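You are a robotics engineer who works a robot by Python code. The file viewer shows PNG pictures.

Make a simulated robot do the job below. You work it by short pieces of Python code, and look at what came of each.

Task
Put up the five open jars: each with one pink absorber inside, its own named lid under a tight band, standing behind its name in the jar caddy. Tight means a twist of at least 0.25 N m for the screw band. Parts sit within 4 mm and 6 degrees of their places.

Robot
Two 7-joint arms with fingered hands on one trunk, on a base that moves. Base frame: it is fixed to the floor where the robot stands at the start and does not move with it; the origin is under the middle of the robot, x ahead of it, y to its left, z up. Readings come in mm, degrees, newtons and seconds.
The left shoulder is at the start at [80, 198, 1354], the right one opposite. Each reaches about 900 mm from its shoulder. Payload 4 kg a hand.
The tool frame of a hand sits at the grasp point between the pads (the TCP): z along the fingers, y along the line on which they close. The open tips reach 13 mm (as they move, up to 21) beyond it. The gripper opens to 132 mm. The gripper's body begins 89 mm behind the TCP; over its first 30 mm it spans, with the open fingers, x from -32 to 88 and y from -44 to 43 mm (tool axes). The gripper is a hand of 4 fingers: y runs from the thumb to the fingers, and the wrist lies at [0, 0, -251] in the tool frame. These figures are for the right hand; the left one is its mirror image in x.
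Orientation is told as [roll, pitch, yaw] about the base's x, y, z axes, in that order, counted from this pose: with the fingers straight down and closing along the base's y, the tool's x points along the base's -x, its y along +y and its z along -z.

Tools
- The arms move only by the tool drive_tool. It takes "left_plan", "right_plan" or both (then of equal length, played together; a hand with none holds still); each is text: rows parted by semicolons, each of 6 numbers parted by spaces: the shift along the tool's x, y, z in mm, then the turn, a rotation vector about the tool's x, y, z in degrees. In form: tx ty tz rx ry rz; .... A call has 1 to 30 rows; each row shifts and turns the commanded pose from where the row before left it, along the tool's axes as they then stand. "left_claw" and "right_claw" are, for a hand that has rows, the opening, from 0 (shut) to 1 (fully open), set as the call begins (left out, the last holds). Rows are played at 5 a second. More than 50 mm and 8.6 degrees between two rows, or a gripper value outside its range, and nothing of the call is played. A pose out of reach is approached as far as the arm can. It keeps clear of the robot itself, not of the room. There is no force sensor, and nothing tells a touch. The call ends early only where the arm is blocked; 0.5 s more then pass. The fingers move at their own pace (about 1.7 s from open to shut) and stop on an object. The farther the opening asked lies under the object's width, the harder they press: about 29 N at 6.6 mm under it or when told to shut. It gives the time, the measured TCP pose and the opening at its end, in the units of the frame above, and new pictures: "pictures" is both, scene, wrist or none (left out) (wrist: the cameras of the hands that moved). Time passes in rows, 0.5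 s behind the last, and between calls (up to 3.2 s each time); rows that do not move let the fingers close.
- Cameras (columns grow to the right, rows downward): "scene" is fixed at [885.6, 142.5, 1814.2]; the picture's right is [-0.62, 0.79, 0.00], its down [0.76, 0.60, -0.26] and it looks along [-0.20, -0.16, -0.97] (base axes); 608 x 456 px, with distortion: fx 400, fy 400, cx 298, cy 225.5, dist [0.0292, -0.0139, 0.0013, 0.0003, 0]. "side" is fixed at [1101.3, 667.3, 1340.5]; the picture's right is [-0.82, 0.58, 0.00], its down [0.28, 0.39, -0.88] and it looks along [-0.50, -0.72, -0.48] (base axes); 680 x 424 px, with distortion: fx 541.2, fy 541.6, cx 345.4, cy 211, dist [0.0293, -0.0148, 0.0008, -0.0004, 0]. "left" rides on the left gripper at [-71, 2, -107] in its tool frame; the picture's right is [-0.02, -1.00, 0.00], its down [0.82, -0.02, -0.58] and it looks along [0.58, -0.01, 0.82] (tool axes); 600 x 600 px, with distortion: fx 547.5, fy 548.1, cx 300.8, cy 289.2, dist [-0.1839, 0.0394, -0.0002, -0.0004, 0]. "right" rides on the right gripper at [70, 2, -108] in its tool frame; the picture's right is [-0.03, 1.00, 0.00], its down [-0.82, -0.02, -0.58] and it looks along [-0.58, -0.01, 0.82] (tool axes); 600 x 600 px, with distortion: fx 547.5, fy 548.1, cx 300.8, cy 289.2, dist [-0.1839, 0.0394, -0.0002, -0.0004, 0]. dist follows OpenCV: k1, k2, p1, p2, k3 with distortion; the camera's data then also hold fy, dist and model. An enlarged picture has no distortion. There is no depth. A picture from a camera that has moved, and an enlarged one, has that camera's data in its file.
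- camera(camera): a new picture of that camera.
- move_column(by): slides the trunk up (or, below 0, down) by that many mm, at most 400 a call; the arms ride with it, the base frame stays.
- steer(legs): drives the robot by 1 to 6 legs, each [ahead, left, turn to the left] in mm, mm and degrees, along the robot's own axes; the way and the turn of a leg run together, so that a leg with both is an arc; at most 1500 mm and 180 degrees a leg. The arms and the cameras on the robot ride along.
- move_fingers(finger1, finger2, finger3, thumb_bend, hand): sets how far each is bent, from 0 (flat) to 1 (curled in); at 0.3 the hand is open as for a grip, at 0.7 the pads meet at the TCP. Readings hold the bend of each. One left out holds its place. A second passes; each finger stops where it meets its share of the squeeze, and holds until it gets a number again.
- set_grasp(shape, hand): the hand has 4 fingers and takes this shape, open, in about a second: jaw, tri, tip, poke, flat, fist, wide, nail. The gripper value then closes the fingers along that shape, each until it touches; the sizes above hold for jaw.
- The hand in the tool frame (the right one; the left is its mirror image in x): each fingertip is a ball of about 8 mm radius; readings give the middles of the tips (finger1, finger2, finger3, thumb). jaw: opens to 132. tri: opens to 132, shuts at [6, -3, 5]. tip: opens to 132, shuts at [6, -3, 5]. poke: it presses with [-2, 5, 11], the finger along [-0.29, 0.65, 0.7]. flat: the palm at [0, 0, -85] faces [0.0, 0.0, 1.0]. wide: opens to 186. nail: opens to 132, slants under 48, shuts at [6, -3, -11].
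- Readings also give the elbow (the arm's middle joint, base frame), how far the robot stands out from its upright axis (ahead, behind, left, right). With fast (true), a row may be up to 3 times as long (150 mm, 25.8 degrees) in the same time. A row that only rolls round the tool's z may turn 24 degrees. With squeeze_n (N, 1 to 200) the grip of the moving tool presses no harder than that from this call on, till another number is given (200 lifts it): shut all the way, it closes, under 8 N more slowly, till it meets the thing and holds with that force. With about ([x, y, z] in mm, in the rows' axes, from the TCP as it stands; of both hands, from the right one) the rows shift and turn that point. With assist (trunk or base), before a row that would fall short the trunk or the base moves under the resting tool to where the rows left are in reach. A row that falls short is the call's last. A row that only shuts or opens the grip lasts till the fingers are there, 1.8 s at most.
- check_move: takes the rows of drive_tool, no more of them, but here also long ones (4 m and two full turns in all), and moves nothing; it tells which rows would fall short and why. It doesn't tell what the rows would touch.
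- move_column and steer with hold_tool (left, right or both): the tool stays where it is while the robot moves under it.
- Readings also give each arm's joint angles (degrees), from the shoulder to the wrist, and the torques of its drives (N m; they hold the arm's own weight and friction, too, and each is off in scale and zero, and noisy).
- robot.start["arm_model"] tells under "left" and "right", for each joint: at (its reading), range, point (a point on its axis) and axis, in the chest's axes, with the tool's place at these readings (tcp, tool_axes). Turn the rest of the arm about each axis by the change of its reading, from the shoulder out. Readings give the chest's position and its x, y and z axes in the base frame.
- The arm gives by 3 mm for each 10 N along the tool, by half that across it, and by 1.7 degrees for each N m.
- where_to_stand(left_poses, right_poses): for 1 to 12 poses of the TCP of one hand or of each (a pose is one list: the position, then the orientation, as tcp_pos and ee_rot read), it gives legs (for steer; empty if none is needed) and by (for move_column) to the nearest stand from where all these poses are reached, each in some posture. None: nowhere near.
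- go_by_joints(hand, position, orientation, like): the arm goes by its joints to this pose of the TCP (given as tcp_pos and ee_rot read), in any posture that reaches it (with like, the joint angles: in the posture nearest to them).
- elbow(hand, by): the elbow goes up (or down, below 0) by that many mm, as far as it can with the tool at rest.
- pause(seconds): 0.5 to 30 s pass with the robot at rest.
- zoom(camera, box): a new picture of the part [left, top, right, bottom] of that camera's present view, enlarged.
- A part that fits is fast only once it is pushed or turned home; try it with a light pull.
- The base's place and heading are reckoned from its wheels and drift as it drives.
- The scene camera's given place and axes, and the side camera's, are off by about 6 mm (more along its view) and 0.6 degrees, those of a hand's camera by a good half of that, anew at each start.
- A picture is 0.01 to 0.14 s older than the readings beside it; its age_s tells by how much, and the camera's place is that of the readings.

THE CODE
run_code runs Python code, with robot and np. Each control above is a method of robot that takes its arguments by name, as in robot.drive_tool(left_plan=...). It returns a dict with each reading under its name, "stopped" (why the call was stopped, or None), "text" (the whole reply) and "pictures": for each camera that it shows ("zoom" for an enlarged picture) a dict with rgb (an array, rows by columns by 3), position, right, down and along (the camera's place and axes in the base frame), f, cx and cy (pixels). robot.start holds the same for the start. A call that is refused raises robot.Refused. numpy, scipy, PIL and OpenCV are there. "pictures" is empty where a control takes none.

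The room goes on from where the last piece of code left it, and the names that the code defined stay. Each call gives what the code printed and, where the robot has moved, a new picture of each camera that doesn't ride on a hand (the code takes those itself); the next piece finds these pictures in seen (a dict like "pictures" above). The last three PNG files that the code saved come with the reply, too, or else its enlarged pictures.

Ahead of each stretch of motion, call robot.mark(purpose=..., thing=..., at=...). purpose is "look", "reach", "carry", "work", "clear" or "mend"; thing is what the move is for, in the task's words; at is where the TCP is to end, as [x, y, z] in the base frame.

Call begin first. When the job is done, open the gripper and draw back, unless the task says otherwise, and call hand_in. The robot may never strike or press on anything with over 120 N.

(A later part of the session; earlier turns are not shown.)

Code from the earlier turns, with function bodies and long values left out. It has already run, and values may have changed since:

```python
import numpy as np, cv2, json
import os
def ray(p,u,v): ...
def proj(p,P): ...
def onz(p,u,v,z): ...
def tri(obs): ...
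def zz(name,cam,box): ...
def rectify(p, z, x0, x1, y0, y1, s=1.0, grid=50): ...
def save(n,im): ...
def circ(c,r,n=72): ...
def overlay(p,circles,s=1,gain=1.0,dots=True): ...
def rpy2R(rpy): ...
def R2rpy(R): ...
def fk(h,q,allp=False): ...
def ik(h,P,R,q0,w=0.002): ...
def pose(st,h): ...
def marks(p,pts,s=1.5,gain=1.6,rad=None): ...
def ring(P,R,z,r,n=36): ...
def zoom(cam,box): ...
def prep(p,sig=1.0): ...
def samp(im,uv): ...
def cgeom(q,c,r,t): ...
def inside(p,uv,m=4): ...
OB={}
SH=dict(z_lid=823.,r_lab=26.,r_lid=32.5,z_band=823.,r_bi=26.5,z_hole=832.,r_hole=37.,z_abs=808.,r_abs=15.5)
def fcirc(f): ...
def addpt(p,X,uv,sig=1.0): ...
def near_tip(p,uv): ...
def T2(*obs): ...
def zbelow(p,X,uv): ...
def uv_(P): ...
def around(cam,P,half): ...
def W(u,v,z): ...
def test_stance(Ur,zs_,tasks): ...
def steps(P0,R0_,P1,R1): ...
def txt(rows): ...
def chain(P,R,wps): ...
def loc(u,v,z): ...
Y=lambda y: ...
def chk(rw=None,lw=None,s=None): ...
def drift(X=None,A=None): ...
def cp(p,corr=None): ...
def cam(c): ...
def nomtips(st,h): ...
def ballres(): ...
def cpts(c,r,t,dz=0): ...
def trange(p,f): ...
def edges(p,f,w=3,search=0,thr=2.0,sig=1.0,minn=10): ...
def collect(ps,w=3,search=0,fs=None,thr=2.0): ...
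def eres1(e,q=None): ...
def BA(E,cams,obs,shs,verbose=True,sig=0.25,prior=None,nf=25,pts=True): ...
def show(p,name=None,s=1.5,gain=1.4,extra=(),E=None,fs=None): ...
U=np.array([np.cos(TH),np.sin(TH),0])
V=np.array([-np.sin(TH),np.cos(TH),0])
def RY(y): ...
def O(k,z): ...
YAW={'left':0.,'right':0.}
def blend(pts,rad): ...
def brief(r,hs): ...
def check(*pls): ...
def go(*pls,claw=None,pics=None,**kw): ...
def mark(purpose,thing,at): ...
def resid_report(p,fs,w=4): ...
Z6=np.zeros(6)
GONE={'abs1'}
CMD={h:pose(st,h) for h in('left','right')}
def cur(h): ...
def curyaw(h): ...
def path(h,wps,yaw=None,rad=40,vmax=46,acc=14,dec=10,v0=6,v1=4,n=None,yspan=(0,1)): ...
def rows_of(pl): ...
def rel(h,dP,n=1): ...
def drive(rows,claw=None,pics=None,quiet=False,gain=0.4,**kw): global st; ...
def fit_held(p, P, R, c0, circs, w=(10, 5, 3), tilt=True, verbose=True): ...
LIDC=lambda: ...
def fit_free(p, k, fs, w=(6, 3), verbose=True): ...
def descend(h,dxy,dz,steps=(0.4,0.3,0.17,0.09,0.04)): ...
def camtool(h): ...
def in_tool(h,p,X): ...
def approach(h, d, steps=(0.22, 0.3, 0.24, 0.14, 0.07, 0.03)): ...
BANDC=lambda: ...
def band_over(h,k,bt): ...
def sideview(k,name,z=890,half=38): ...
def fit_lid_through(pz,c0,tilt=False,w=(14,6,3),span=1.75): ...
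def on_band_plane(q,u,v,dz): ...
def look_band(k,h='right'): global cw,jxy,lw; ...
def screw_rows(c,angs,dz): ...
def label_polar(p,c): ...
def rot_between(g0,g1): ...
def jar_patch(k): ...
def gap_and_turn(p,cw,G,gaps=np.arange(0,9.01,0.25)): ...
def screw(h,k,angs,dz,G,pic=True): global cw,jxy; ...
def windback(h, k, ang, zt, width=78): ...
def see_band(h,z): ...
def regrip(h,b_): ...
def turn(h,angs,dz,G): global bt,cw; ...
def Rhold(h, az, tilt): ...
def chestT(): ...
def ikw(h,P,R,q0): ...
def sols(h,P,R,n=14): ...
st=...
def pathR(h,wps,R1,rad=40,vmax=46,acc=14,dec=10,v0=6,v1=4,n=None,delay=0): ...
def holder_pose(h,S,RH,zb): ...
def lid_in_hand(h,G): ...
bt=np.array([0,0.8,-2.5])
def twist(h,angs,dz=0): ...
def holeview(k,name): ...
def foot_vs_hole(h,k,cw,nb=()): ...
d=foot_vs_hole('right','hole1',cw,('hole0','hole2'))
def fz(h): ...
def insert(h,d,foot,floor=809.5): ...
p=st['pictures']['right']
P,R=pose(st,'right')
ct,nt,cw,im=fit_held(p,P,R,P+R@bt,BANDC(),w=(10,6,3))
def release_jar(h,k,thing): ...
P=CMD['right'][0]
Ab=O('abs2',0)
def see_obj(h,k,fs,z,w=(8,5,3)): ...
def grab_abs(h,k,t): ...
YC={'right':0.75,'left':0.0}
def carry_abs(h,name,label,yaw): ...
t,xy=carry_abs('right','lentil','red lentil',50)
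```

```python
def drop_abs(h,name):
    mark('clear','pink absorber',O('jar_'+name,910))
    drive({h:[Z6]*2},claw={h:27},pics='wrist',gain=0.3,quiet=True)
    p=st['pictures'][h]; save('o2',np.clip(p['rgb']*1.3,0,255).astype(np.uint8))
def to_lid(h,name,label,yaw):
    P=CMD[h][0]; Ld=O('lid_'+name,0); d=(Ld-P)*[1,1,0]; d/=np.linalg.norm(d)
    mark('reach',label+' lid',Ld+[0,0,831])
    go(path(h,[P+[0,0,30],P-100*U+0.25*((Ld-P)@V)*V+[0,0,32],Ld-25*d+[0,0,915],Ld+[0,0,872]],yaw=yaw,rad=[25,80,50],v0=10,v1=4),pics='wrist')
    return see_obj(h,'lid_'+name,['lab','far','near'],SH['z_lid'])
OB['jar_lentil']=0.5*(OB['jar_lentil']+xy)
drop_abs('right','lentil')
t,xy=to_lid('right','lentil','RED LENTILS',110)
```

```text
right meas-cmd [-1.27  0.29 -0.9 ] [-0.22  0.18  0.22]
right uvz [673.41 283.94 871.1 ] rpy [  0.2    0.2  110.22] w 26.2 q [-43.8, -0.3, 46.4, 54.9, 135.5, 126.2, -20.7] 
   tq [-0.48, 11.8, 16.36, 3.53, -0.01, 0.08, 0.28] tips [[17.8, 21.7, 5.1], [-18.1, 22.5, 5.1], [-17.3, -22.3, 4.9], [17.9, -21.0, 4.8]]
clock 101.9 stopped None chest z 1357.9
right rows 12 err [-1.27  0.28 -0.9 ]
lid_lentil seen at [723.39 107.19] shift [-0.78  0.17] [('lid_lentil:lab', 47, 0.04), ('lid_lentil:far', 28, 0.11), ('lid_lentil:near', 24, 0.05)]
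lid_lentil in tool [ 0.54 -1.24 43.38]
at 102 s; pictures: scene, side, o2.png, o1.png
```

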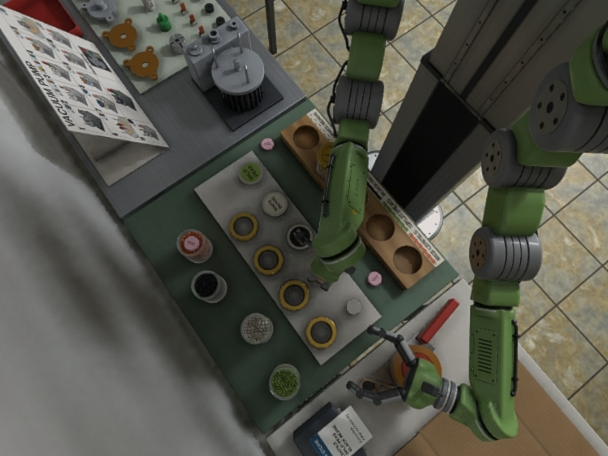

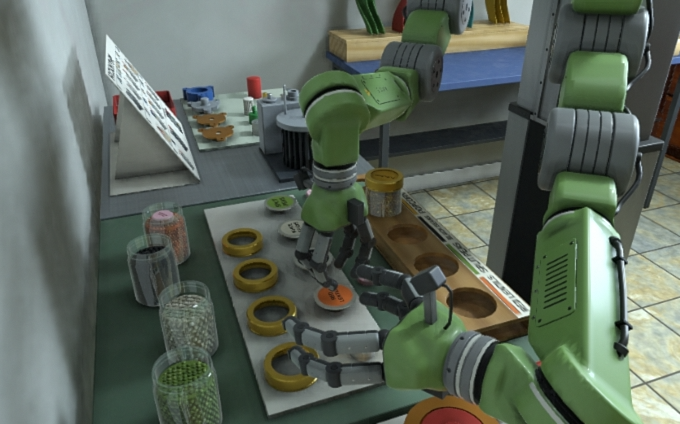

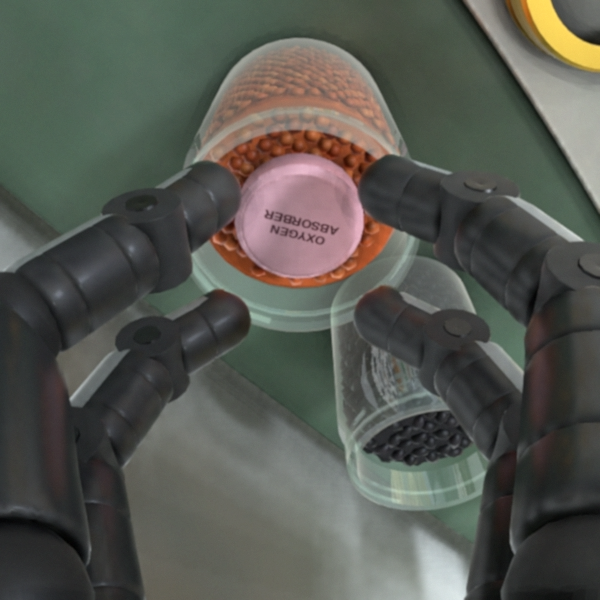

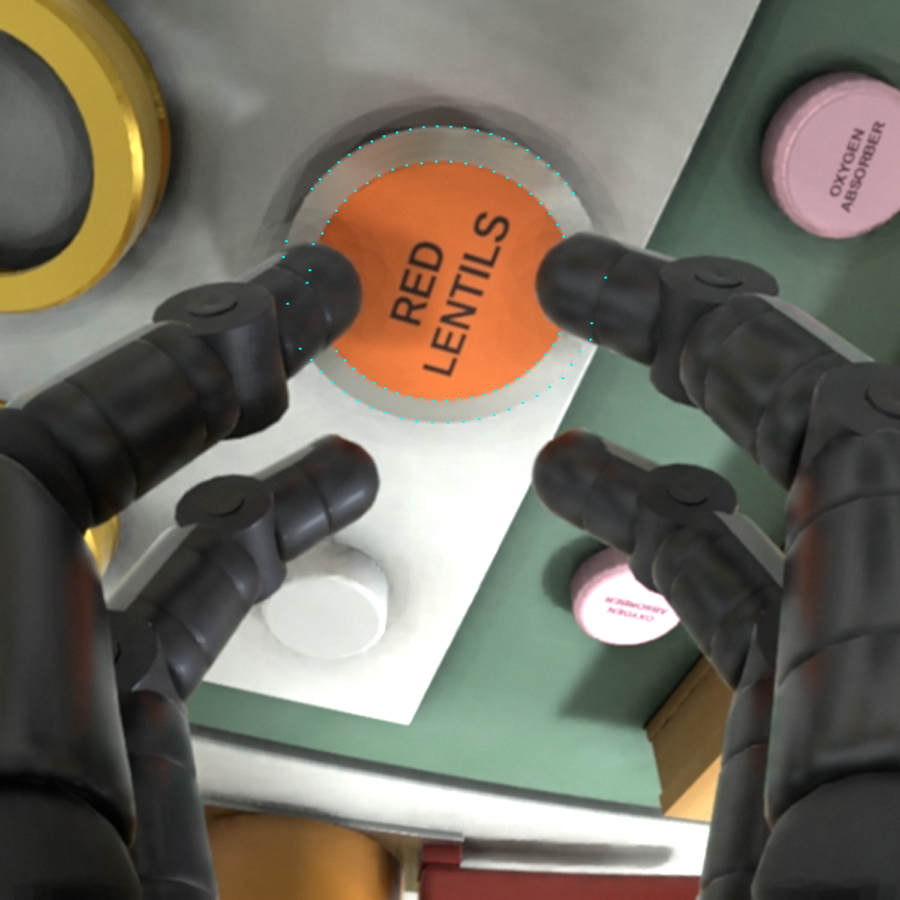

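```python
def grab_lid(h,name,t):
    k='lid_'+name; dz=0.5*(t[2]+pose(st,h)[0][2]-SH['z_lid'])-3.1
    drive({h:approach(h,np.array([t[0]*.85,(t[1]-YC[h])*.85,dz]),steps=(0.14,0.22,0.26,0.2,0.12,0.06))},claw={h:72},gain=0.3,quiet=True)
    drive({h:[Z6]*2},claw={h:0},squeeze_n=8,gain=0.2,pics='wrist'); GONE.add(k)
    p=st['pictures'][h]; camtool(h); ct,nt,c_,im=fit_held(p,*pose(st,h),O(k,SH['z_lid']),LIDC()); save('o2',im)
    lt=in_tool(h,p,c_); print('lid in tool',lt); assert 46<st[h+'_grip_width']<58 and np.abs(nt[:2]).max()<0.04
    return lt
def lid_vs_jar(h,name,lt):
    p=st['pictures'][h]; P,R=pose(st,h); camtool(h); k='jar_'+name
    ct,nt,c_,im=fit_held(p,P,R,P+R@lt,LIDC()); jxy,Ej=fit_free(p,k,[k+':side',k+':near'],w=(9,5,3))
    for e_ in Ej:
        for u,v in (e_['uv']+.5)*1.5-.5: cv2.circle(im,(int(u*16),int(v*16)),16,(0,255,255),-1,cv2.LINE_AA,4)
    save('o1',im); zt=0.5*(c_[2]+P[2]-lt[2]); print('lid - jar',c_[:2]-jxy,'lid top',c_[2],zt); return c_,jxy,zt
def carry_lid(h,name,label,yaw,lt):
    P=CMD[h][0]; J=O('jar_'+name,0)-RY(yaw)@np.r_[lt[:2],0]; d=(J-P)*[1,1,0]; d/=np.linalg.norm(d)
    mark('carry',label+' lid onto its jar',O('jar_'+name,901))
    go(path(h,[P+[0,0,85],J-115*d+[0,0,940],J+[0,0,940],J+[0,0,914]],yaw=yaw,rad=[60,80,20],yspan=(0.15,0.95),v0=4,acc=9,v1=2.5,dec=6,vmax=42),pics='wrist')
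    return lid_vs_jar(h,name,lt)
lt=grab_lid('right','lentil',t)
c_,jxy,zt=carry_lid('right','lentil','RED LENTILS',165,lt)
```

```text
right meas-cmd [-0.28 -0.51  0.43] [-0.02  0.08  0.02]
right uvz [675.64 283.28 832.  ] rpy [  0.2    0.1  110.12] w 50.4 q [-43.5, 2.3, 39.4, 53.8, 140.5, 117.6, -15.8] 
   tq [-1.32, 12.16, 16.05, 3.57, -0.04, 0.2, 0.24] tips [[18.3, 32.8, 5.2], [-17.4, 34.0, 5.6], [-18.1, -34.5, 5.4], [19.0, -32.9, 5.3]]
clock 105.0 stopped None chest z 1357.9
held: centre in tool [-1.12  1.68  4.02] tilt in tool (deg) [0.05 0.37] world [723.11 107.04 827.99] world tilt [-0.17  0.04] med px 0.23 n 134
lid in tool [-0.4   1.05  3.13]
right meas-cmd [-0.02  0.28 -0.1 ] [ 0.18  0.13 -0.08]
right uvz [900.98  41.79 913.9 ] rpy [ -0.1   -0.2  164.92] w 50.4 q [-7.1, 28.3, 39.7, 25.9, 142.1, 114.8, -105.7] 
   tq [-1.49, 16.21, 17.98, 3.58, -0.04, 0.14, 0.24] tips [[18.3, 32.8, 5.2], [-17.4, 34.0, 5.6], [-18.1, -34.5, 5.4], [19.0, -32.9, 5.3]]
clock 108.5 stopped None chest z 1359.4
right rows 15 err [-0.03  0.27 -0.1 ]
held: centre in tool [-0.09  0.74  4.86] tilt in tool (deg) [-0.11  0.01] world [ 882.55 -184.48  909.04] world tilt [ 0.02 -0.14] med px 0.2 n 139
jar_lentil seen at [ 883.23 -185.24] shift [ 1.07 -0.35] [('jar_lentil:side', 28, 0.2), ('jar_lentil:near', 24, 0.18)]
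lid - jar [-0.68  0.76] lid top 909.0438636825917 909.9079381302854
at 108 s; pictures: scene, side, o2.png, o1.png
```

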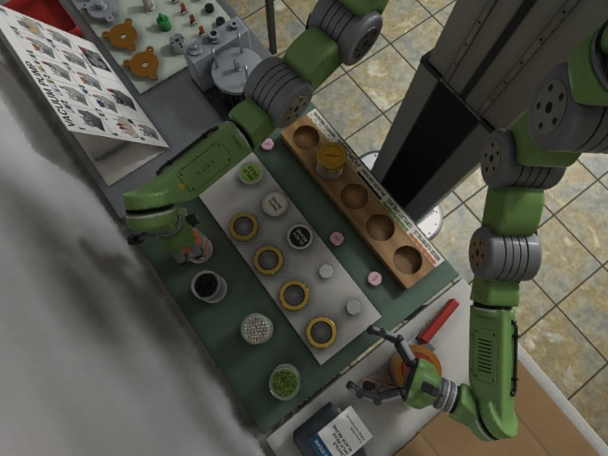

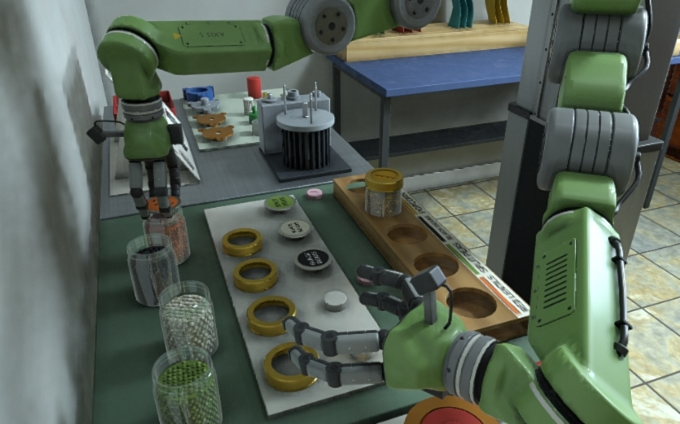

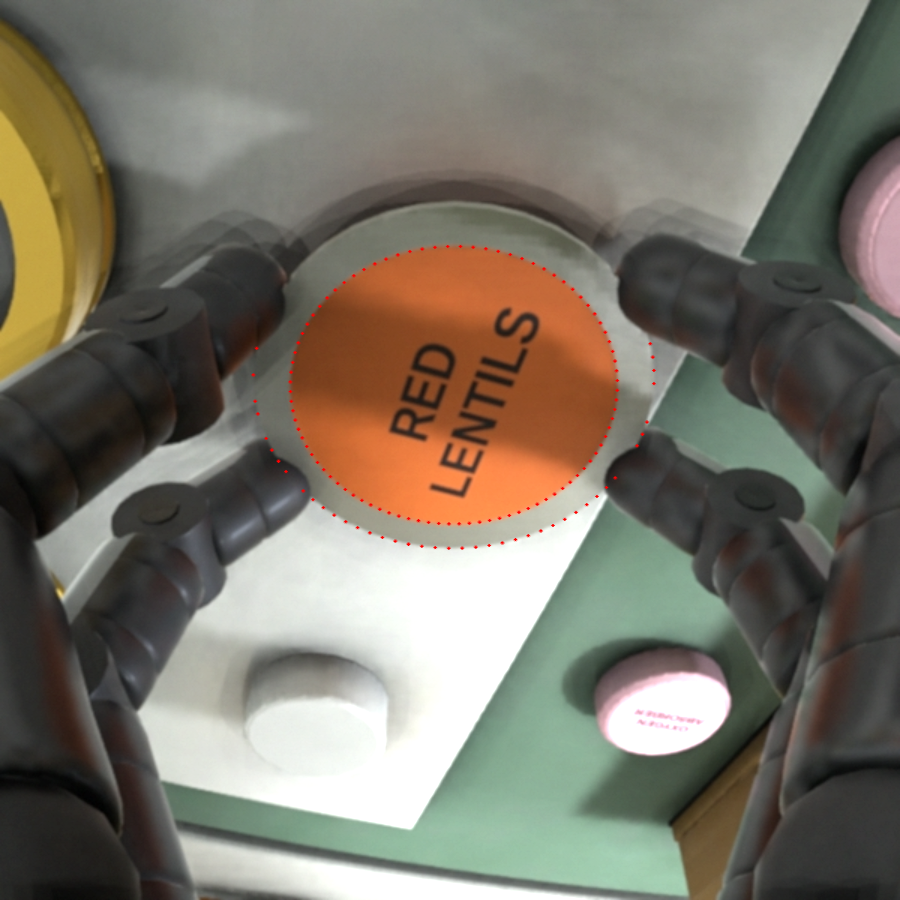

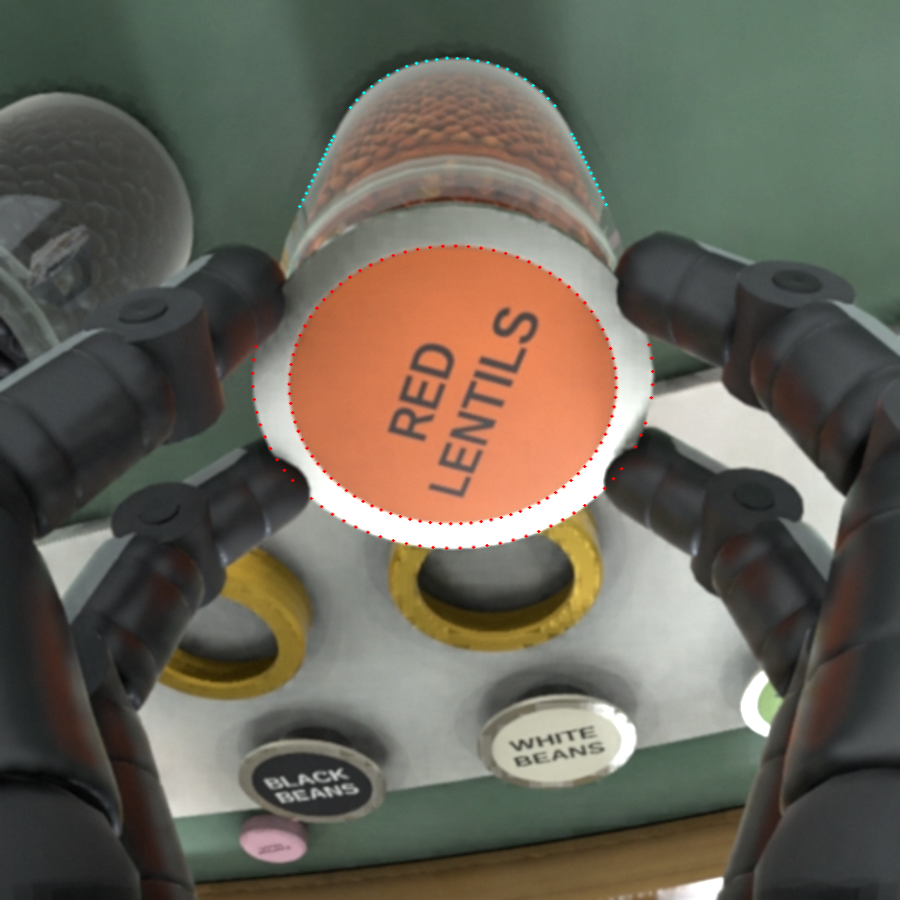

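```python
def set_lid(h,name,c_,jxy,zt,lt):
    drive({h:descend(h,(jxy-c_[:2])*0.95,-(zt-897.8),steps=(0.25,0.35,0.25,0.15))},pics='wrist',gain=0.2)
    return lid_vs_jar(h,name,lt)
c_,jxy,zt=set_lid('right','lentil',c_,jxy,zt,lt)
```

```text
right meas-cmd [-0.56 -0.91  0.35] [ 0.11  0.08 -0.15]
right uvz [901.52  40.07 902.2 ] rpy [ -0.1   -0.2  164.82] w 50.4 q [-7.0, 29.1, 37.4, 25.8, 143.3, 112.6, -104.5] 
   tq [-0.96, 16.75, 16.94, 3.02, -0.03, 0.16, 0.13] tips [[18.3, 32.8, 5.2], [-17.4, 34.0, 5.6], [-19.3, -33.4, 4.7], [19.0, -32.9, 5.3]]
clock 109.6 stopped None chest z 1359.4
held: centre in tool [0.22 0.33 3.64] tilt in tool (deg) [-0.1   0.01] world [ 883.13 -186.08  898.56] world tilt [ 0.03 -0.15] med px 0.23 n 140
jar_lentil seen at [ 883.03 -186.07] shift [ 0.87 -1.18] [('jar_lentil:side', 28, 0.19), ('jar_lentil:near', 24, 0.1)]
lid - jar [ 0.1  -0.02] lid top 898.5590978266931 898.8155552023361
at 110 s; pictures: scene, side, o1.png
```

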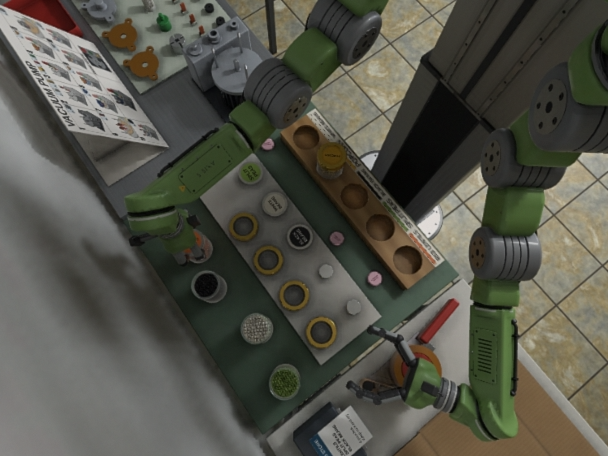

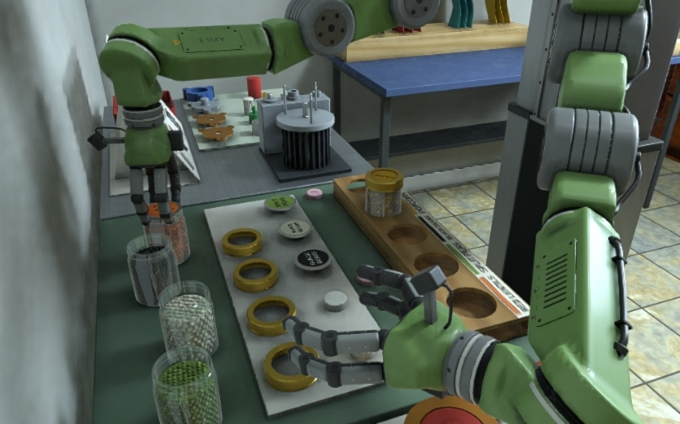

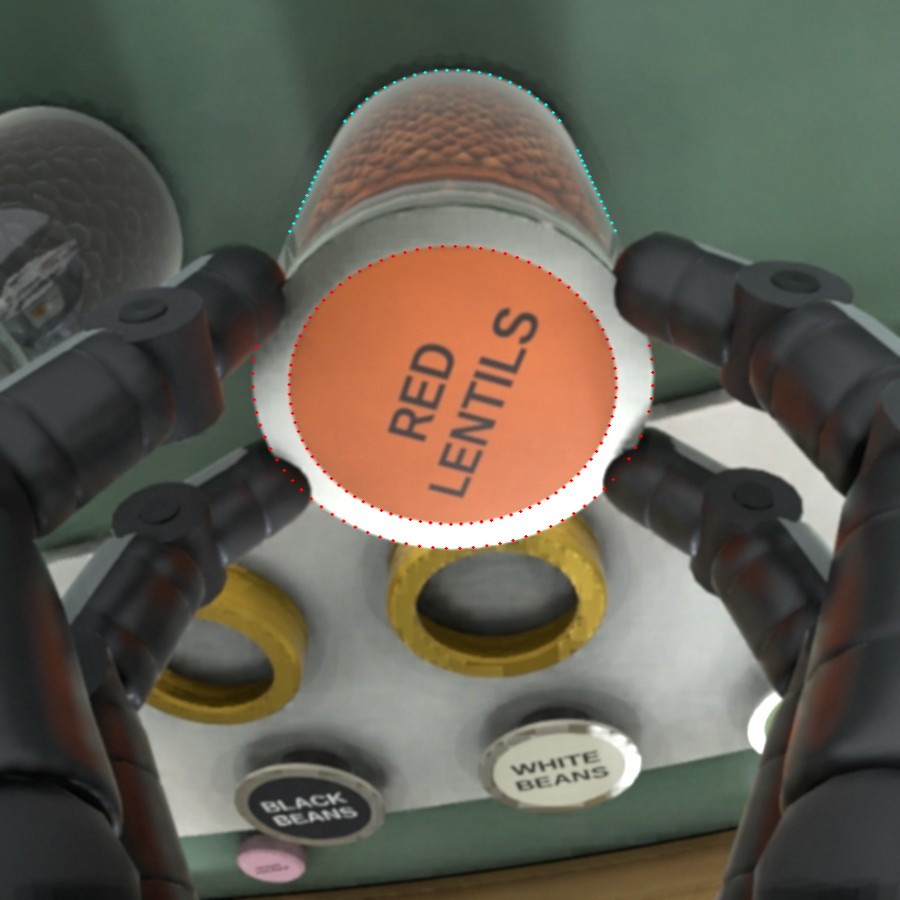

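```python
def release_lid(h,name,label,lt):
    mark('clear',label+' lid',O('jar_'+name,901))
    drive({h:[Z6]*2},claw={h:68},pics='wrist',quiet=True,gain=0.2)
    c_,jxy,zt=lid_vs_jar(h,name,lt); assert np.linalg.norm(c_[:2]-jxy)<2.0
    os.replace('o1.png','o2.png'); return c_,jxy
def to_band(h,k,yaw):
    P=CMD[h][0]; B=O(k,0)
    mark('reach','screw band',O(k,825.5))
    go(path(h,[P+[0,0,36],B+[0,0,936],B+[0,0,860]],yaw=yaw,rad=[18,50],v0=5,acc=10,v1=3,dec=8,yspan=(0.25,1)),claw={h:80},pics='wrist')
    return see_obj(h,k,['in','near','far'],SH['z_band'])
c_,jxy=release_lid('right','lentil','RED LENTILS',lt); OB['jar_lentil']=0.5*(OB['jar_lentil']+c_[:2])
GL=label_polar(st['pictures']['right'],c_)
t,xy=to_band('right','band1',195)
```

```text
held: centre in tool [0.25 0.08 3.12] tilt in tool (deg) [-0.11 -0.25] world [ 883.27 -185.98  898.58] world tilt [0.15 0.09] med px 0.03 n 142
jar_lentil seen at [ 882.97 -186.04] shift [ 0.81 -1.15] [('jar_lentil:side', 28, 0.19), ('jar_lentil:near', 24, 0.1)]
lid - jar [0.29 0.06] lid top 898.5785385786879 898.5752755783335
right meas-cmd [ 1.58 -0.75 -0.7 ] [-0.    0.3   0.02]
right uvz [775.97  64.16 859.3 ] rpy [   0.     -0.3  -164.98] w 79.3 q [-12.3, -9.1, 62.3, 41.6, 141.1, 116.5, -131.4] 
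   tq [-1.46, 11.12, 16.85, 3.13, -0.13, 0.21, 0.19] tips [[18.3, 48.2, 5.1], [-18.0, 47.4, 5.4], [-18.5, -48.3, 3.9], [17.9, -48.6, 5.8]]
clock 113.4 stopped None chest z 1358.1
right rows 10 err [ 1.58 -0.75 -0.7 ]
band1 seen at [ 766.64 -132.  ] shift [ 0.73 -1.65] [('band1:in', 48, 0.21), ('band1:near', 24, 0.25), ('band1:far', 31, 0.38)]
band1 in tool [-0.19  1.03 32.21]
at 113 s; pictures: scene, side, o2.png, o1.png
```

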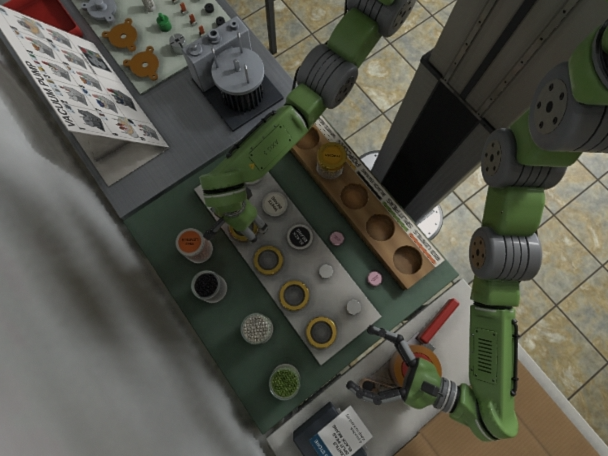

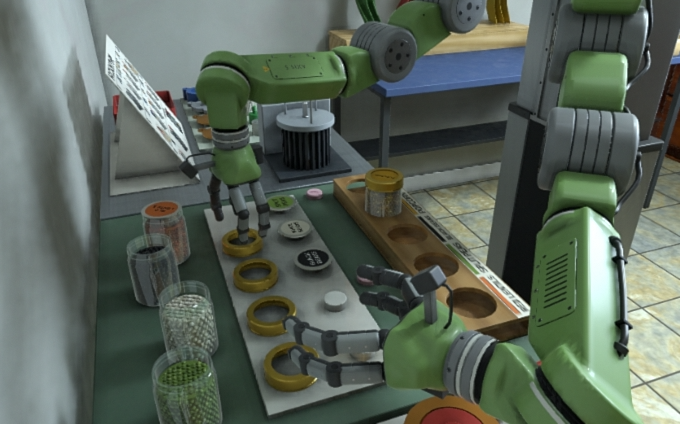

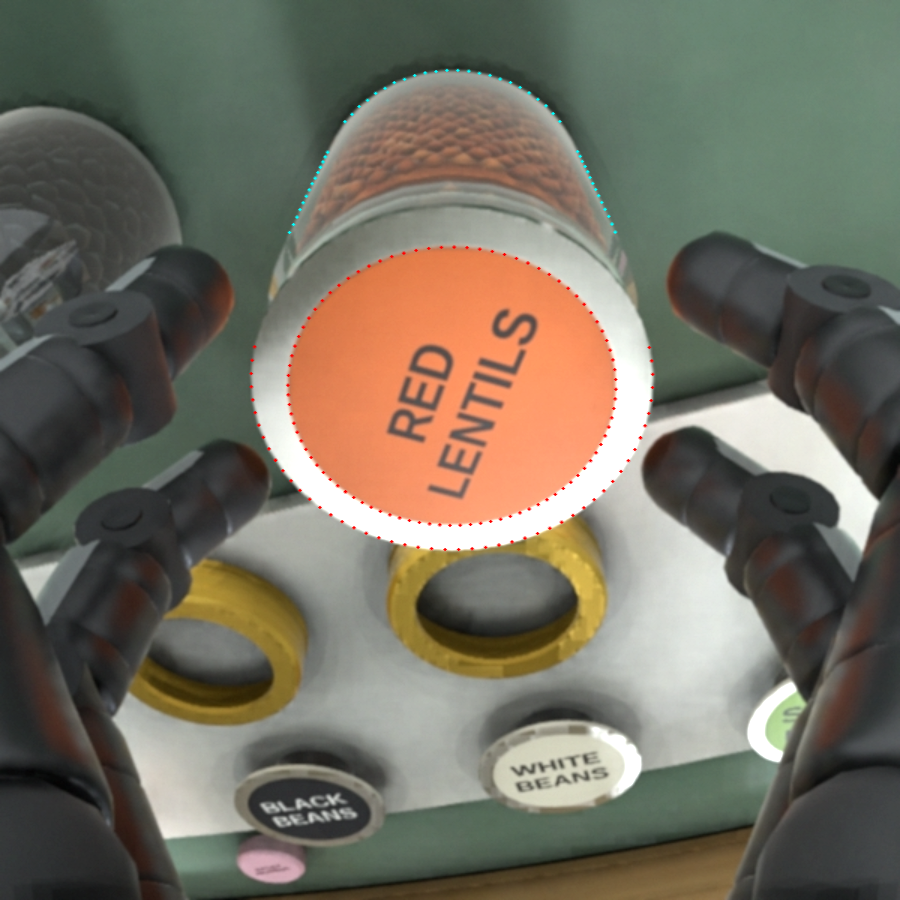

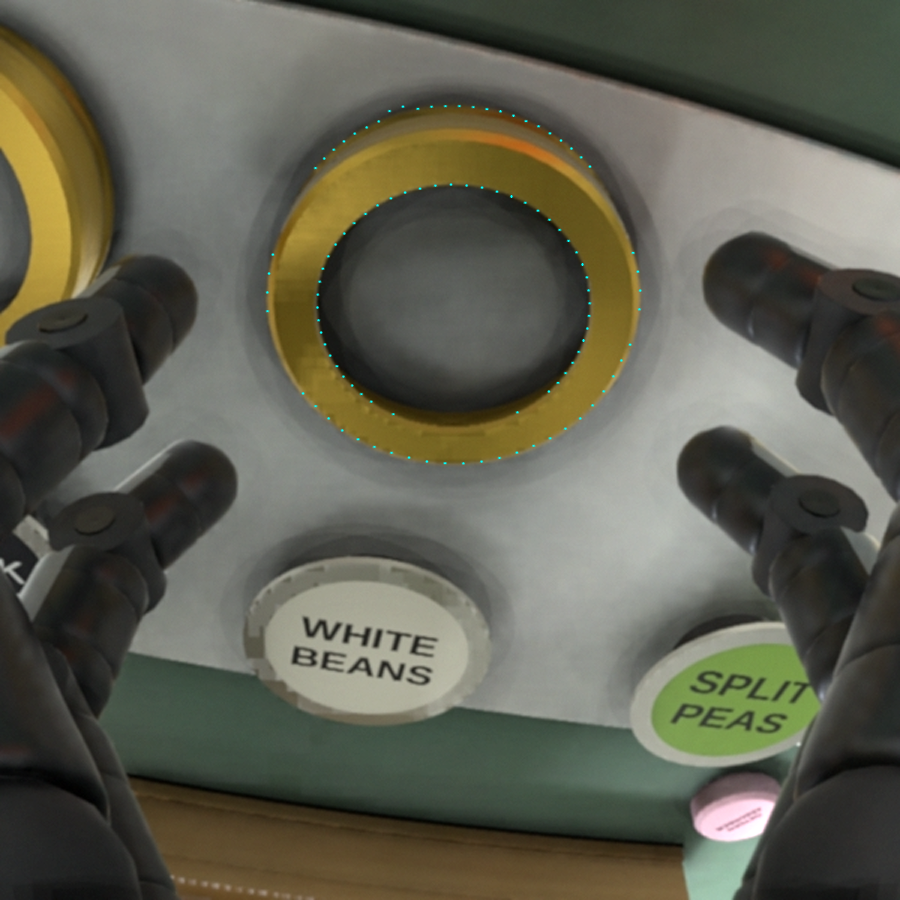

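```python
def grab_band(h,k,t):
    dz=0.5*(t[2]+pose(st,h)[0][2]-SH['z_band'])+1.9
    drive({h:approach(h,np.array([t[0]*.85,(t[1]-YC[h])*.85,dz]),steps=(0.25,0.32,0.25,0.13,0.05))},gain=0.3,quiet=True)
    drive({h:[Z6]*2},claw={h:0},squeeze_n=200,gain=0.2,pics='wrist'); GONE.add(k)
    p=st['pictures'][h]; camtool(h); ct,nt,c_,im=fit_held(p,*pose(st,h),O(k,SH['z_band']),BANDC()); save('o3',im)
    b_=in_tool(h,p,c_); print('band in tool',b_); assert 52<st[h+'_grip_width']<64 and np.abs(nt[:2]).max()<0.03
    return b_
def band_vs_lid(h,name,bt,tilt=False):
    k='jar_'+name; p=st['pictures'][h]; P,R=pose(st,h); camtool(h)
    ct,nt,c_,im=fit_held(p,P,R,P+R@bt,BANDC()); jxy,Ej=fit_free(p,k,[k+':side',k+':near'],w=(9,5,3))
    for e_ in Ej:
        for u,v in (e_['uv']+.5)*1.5-.5: cv2.circle(im,(int(u*16),int(v*16)),16,(0,255,255),-1,cv2.LINE_AA,4)
    save('o1',im)
    u,v=proj(cp(p),c_-[0,0,8])[0]; pz=zoom(h,[u-135,v-125,u+135,v+145]); lw,im=fit_lid_through(pz,np.r_[jxy,897.9],span=1.4,tilt=tilt,w=(10,6,3)); save('o2',im)
    foot=c_-18.5*(R@nt); zt=0.5*(c_[2]+P[2]-bt[2])
    print('lid-jar',lw[:2]-jxy,'lid - band foot',lw[:2]-foot[:2],'jar - band foot',jxy-foot[:2],'band top',c_[2],zt)
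    return foot,lw,jxy,zt
def carry_band(h,name,label,yaw,bt):
    P=CMD[h][0]; J=O('jar_'+name,0)-RY(yaw)@np.r_[bt[:2],0]
    mark('carry','screw band onto the %s jar'%label,O('jar_'+name,903))
    go(path(h,[P+[0,0,122],J+[0,0,948],J+[0,0,921.0+bt[2]]],yaw=yaw,rad=[45,22],v0=5,acc=9,v1=2,dec=5,yspan=(0.15,0.85)),pics='wrist')
    return band_vs_lid(h,name,bt)
bt=grab_band('right','band1',t)
foot,lw,jxy,zt=carry_band('right','lentil','red lentil',223,bt)
```

```text
right meas-cmd [ 0.43  0.45 -0.29] [-0.    0.03 -0.06]
right uvz [775.16  64.88 825.1 ] rpy [   0.     -0.2  -165.08] w 56.9 q [-12.2, -7.1, 56.6, 41.1, 144.3, 110.3, -128.1] 
   tq [-1.39, 11.21, 16.93, 3.41, -0.05, 0.18, 0.15] tips [[18.5, 37.4, 5.5], [-17.8, 37.0, 4.5], [-18.4, -36.3, 5.0], [19.0, -35.8, 4.0]]
clock 116.1 stopped None chest z 1358.1
held: centre in tool [ 0.13  1.46 -1.58] tilt in tool (deg) [-0.49  0.29] world [ 767.04 -131.66  826.68] world tilt [-0.29 -0.29] med px 0.34 n 94
band in tool [ 0.39  1.15 -1.62]
right meas-cmd [-0.32  1.52 -0.18] [-0.07 -0.49  0.12]
right uvz [899.33  42.19 919.2 ] rpy [   0.3     0.4  -136.88] w 56.8 q [-7.1, 25.9, 46.4, 20.9, 142.8, 113.3, -163.0] 
   tq [-0.49, 16.54, 17.92, 3.23, -0.04, 0.16, 0.23] tips [[18.5, 37.4, 5.5], [-17.8, 37.0, 4.5], [-18.4, -36.3, 5.0], [18.5, -36.3, 4.6]]
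clock 119.0 stopped None chest z 1358.4
right rows 12 err [-0.32  1.52 -0.18]
held: centre in tool [-0.34  1.89 -2.38] tilt in tool (deg) [0.02 0.05] world [ 882.08 -184.92  921.59] world tilt [-0.45  0.04] med px 0.26 n 94
jar_lentil seen at [ 883.96 -185.38] shift [1.25 0.05] [('jar_lentil:side', 28, 0.11), ('jar_lentil:near', 24, 0.1)]
lid [ 884.25 -185.39  899.04] tilt [0. 0.] med px 0.02
lid-jar [ 0.29 -0.01] lid - band foot [ 2.01 -0.46] jar - band foot [ 1.73 -0.45] band top 921.5917152095823 921.2069794436247
at 119 s; pictures: scene, side, o3.png, o1.png, o2.png
```

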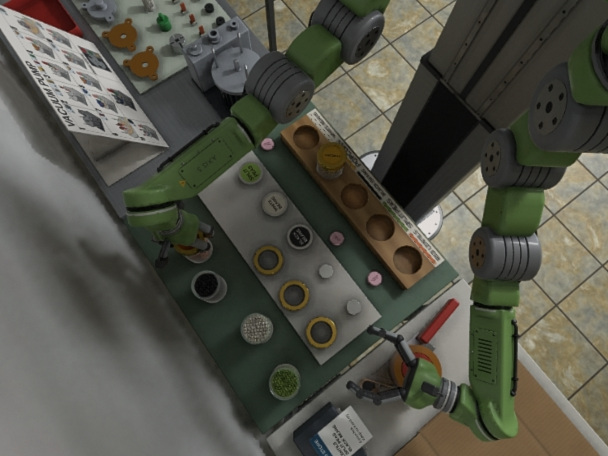

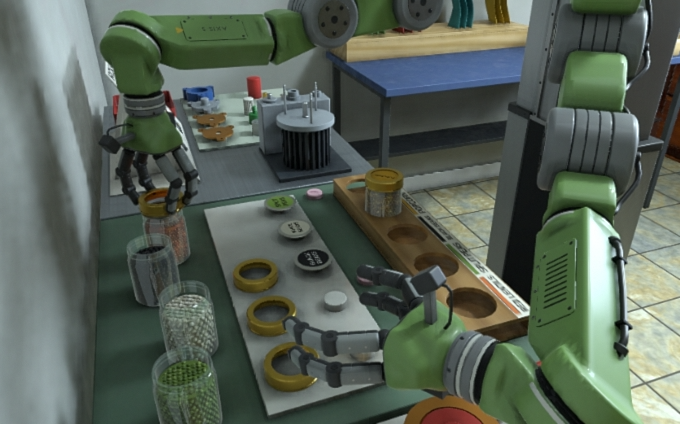

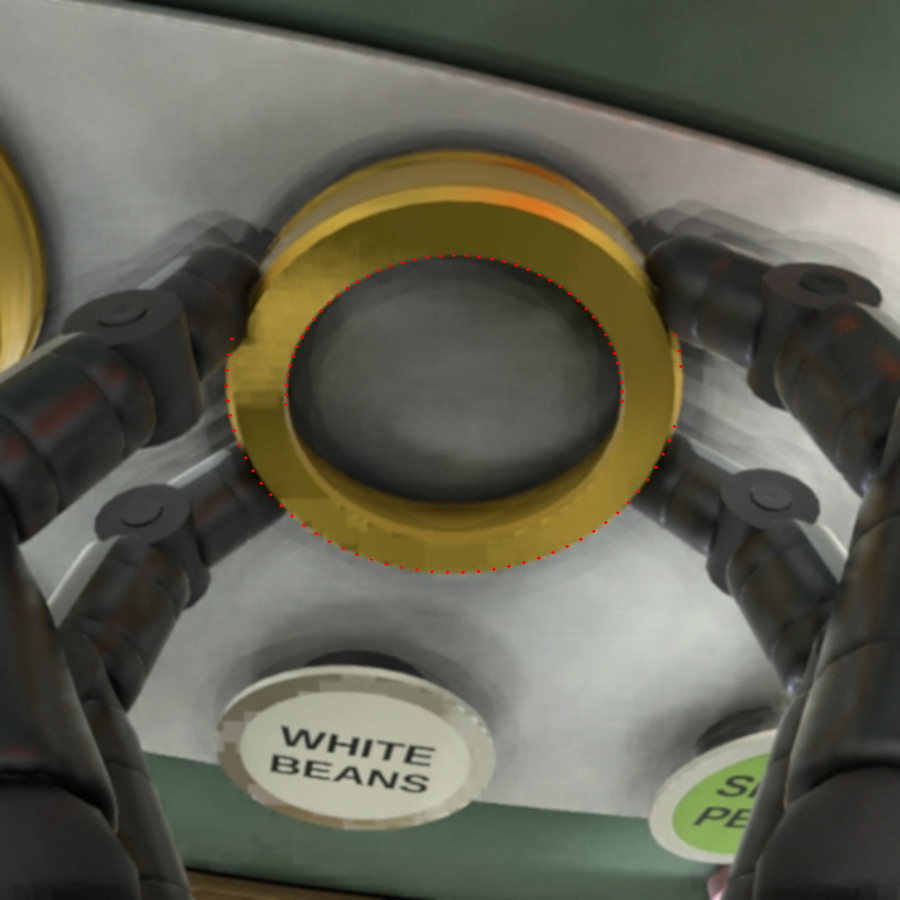

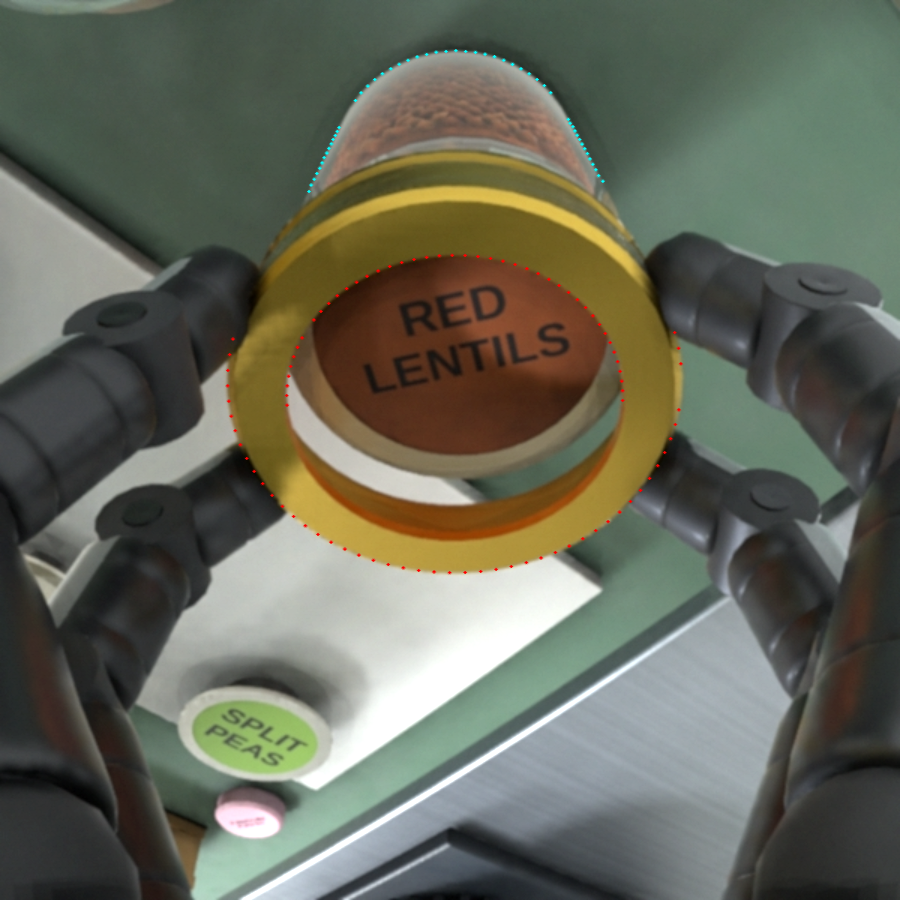

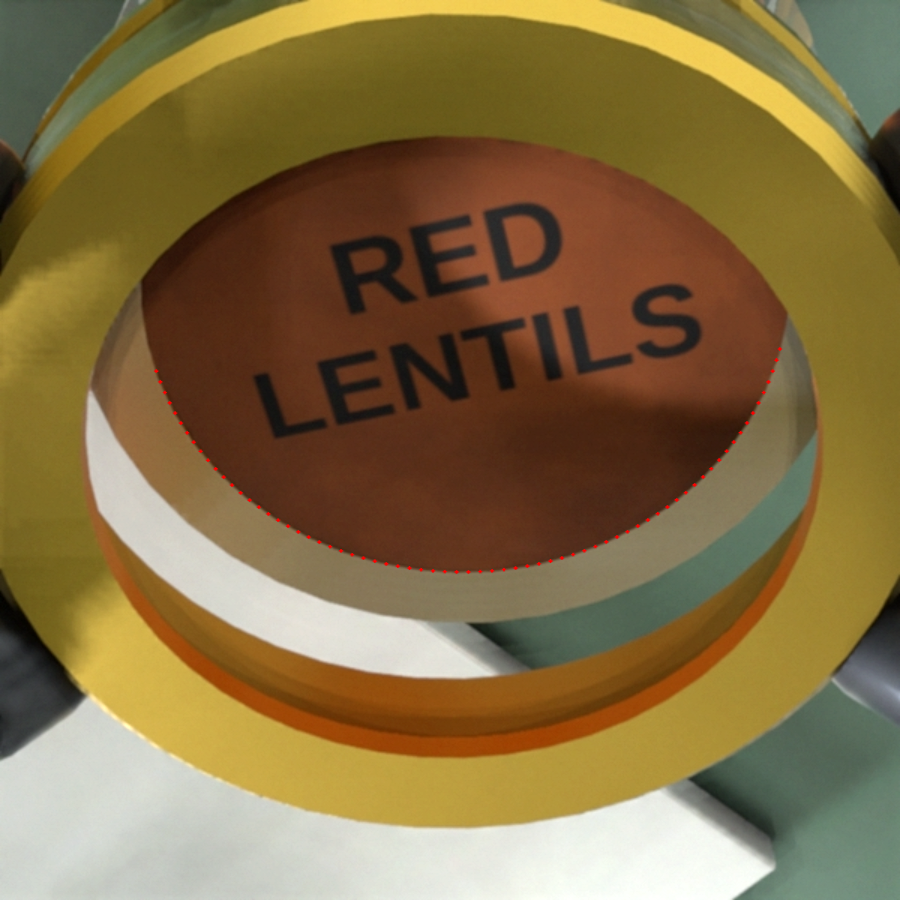

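```python
def band_down1(h,name,foot,lw,jxy,bt):
    d=(0.7*lw[:2]+0.3*jxy-foot[:2])*0.95; above=foot[2]-lw[2]; z0=fz(h); tq0=np.array(st[h+'_joint torques'])
    rows=rel(h,[d[0]*.8,d[1]*.8,-0.2*above])+rel(h,[d[0]*.2,d[1]*.2,-0.35*above])+rel(h,[0,0,-0.45*above-5.0],3)
    drive({h:rows},pics='wrist',gain=0); print('give',round(fz(h)-z0,1),'dtq',np.array(st[h+'_joint torques'])-tq0)
    return band_vs_lid(h,name,bt,tilt=True)
foot,lw,jxy,zt=band_down1('right','lentil',foot,lw,jxy,bt)
```

```text
right meas-cmd [-0.82 -0.05 -1.36] [-0.04 -0.3   0.07]
right uvz [900.84  41.13 908.9 ] rpy [   0.3     0.4  -136.88] w 56.8 q [-7.2, 27.1, 44.1, 20.8, 143.7, 111.5, -162.0] 
   tq [-1.78, 16.58, 18.28, 3.38, -0.08, 0.1, 0.25] tips [[18.5, 37.4, 5.5], [-17.8, 37.0, 4.5], [-18.4, -36.3, 5.0], [18.5, -36.3, 4.6]]
clock 120.5 stopped None chest z 1358.4
give -1.3 dtq [-1.29  0.04  0.36  0.15 -0.04 -0.06  0.02]
held: centre in tool [-0.89  1.15 -4.1 ] tilt in tool (deg) [0.03 0.16] world [ 882.43 -185.93  913.  ] world tilt [-0.4  -0.05] med px 0.25 n 92
jar_lentil seen at [ 882.11 -185.95] shift [-0.61 -0.51] [('jar_lentil:side', 28, 0.1), ('jar_lentil:near', 24, 0.1)]
lid [ 882.53 -185.95  899.36] tilt [0.24 0.08] med px 0.06
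lid-jar [0.42 0.  ] lid - band foot [-0.03 -0.04] jar - band foot [-0.45 -0.04] band top 912.9979073010063 911.7600754893367
at 121 s; pictures: scene, side, o1.png, o2.png
```

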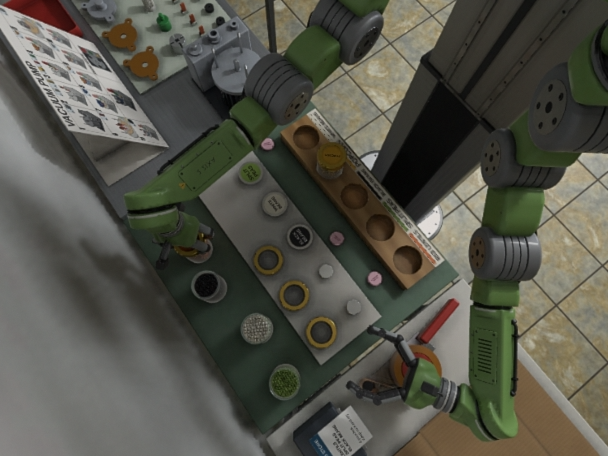

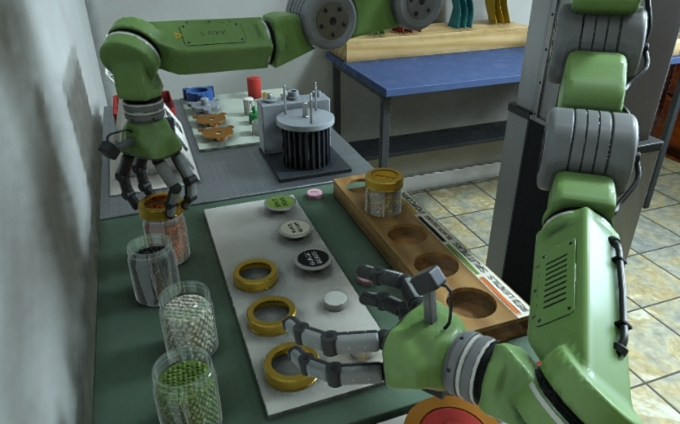

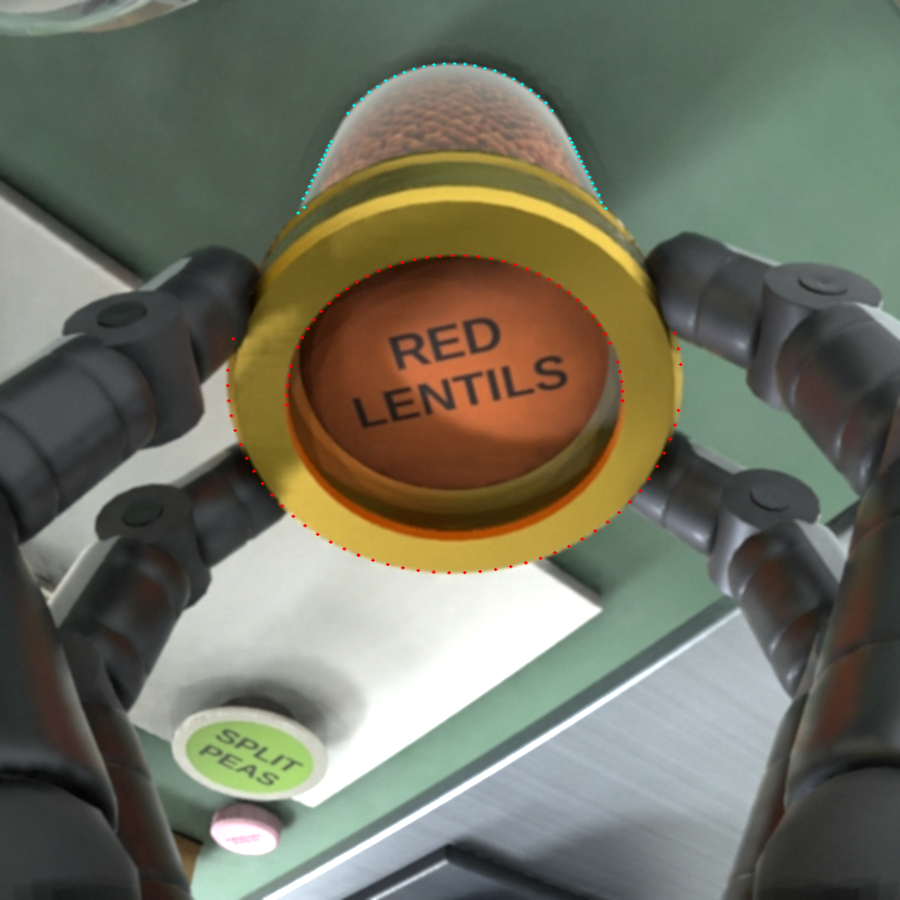

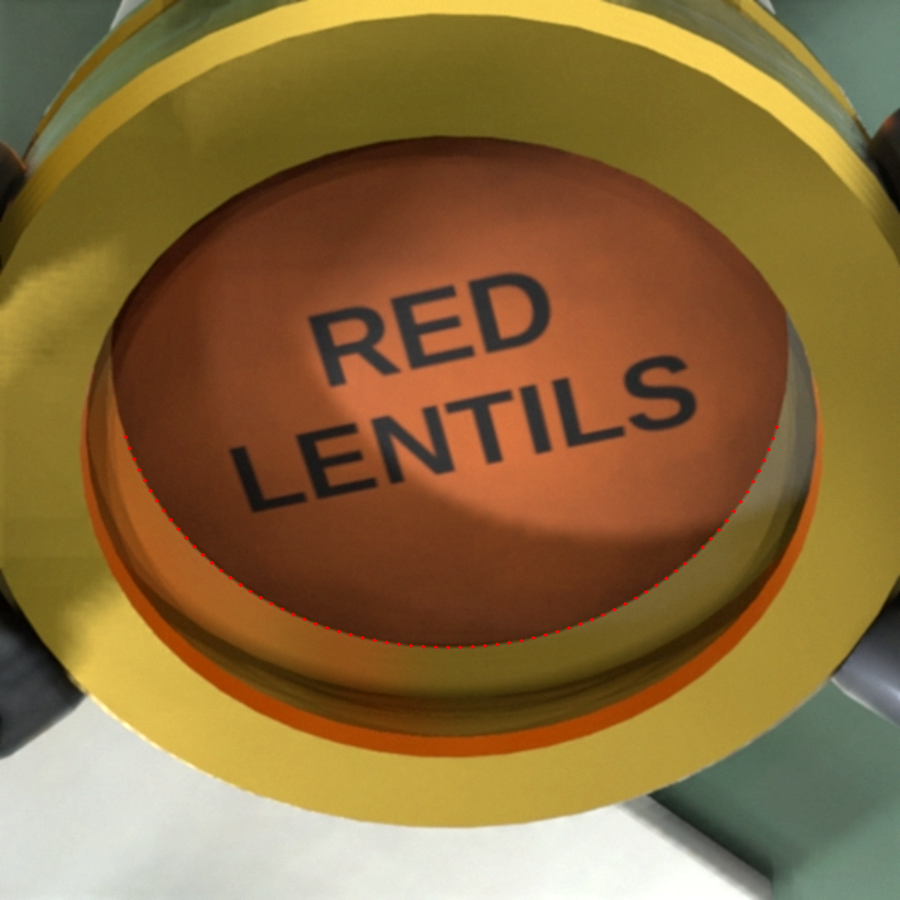

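```python
def spin(total,peak=21):
    n=int(np.ceil(total/peak))+2; w_=np.ones(n); w_[0]=.35; w_[1]=.75; w_[-2]=.75; w_[-1]=.35
    a_=w_/w_.sum()*total
    assert a_.max()<=23.5; return list(a_)
def run_down(h,name,label,foot,lw,total,G):
    global cw,bt
    mark('work','screw band on the %s jar'%label,O('jar_'+name,900))
    dz=(foot[2]+18.5-lw[2])-7.3+3.2
    rows=rel(h,[0,0,-dz*.45])+rel(h,[0,0,-dz*.35])+rel(h,[0,0,-dz*.2])+screw_rows(bt,spin(total),total/360*4+0.8)
    c_=robot.check_move(**{h+'_plan':txt(rows)})['text'].split('\n')[0]; assert 'short' not in c_,c_
    drive({h:rows},pics='wrist',gain=0); YAW[h]-=total
    p=st['pictures'][h]; P,R=pose(st,h); camtool(h); ct,nt,cw,im=fit_held(p,P,R,P+R@bt,BANDC(),w=(10,6,3)); save('o1',im); bt=in_tool(h,p,cw); print('band in tool',bt)
    return gap_and_turn(p,cw,G)
run_down('right','lentil','red lentil',foot,lw,334,GL); sideview('jar_lentil','o2');
```

```text
right meas-cmd [ 1.43 -0.18  4.08] [-0.04 -0.24  0.17]
right uvz [902.92  41.05 900.3 ] rpy [   0.4     0.2  -110.78] w 57.1 q [-7.0, 37.0, 9.5, 53.3, 137.2, 123.2, 165.3] 
   tq [-0.98, 14.65, 13.07, 1.79, 0.08, 0.32, 0.21] tips [[18.5, 37.4, 5.5], [-17.8, 37.0, 4.5], [-18.4, -36.3, 5.0], [19.0, -35.7, 4.2]]
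clock 125.2 stopped None chest z 1358.8
held: centre in tool [-0.9   0.61 -1.72] tilt in tool (deg) [-0.11  0.39] world [ 884.67 -186.18  902.02] world tilt [-0.19 -0.24] med px 0.32 n 93
band in tool [ 0.49  1.31 -2.2 ]
band top over lid 3.50 mm, lid turned -10.0 deg (corr 0.98)
at 125 s; pictures: scene, side, o1.png, o2.png
```

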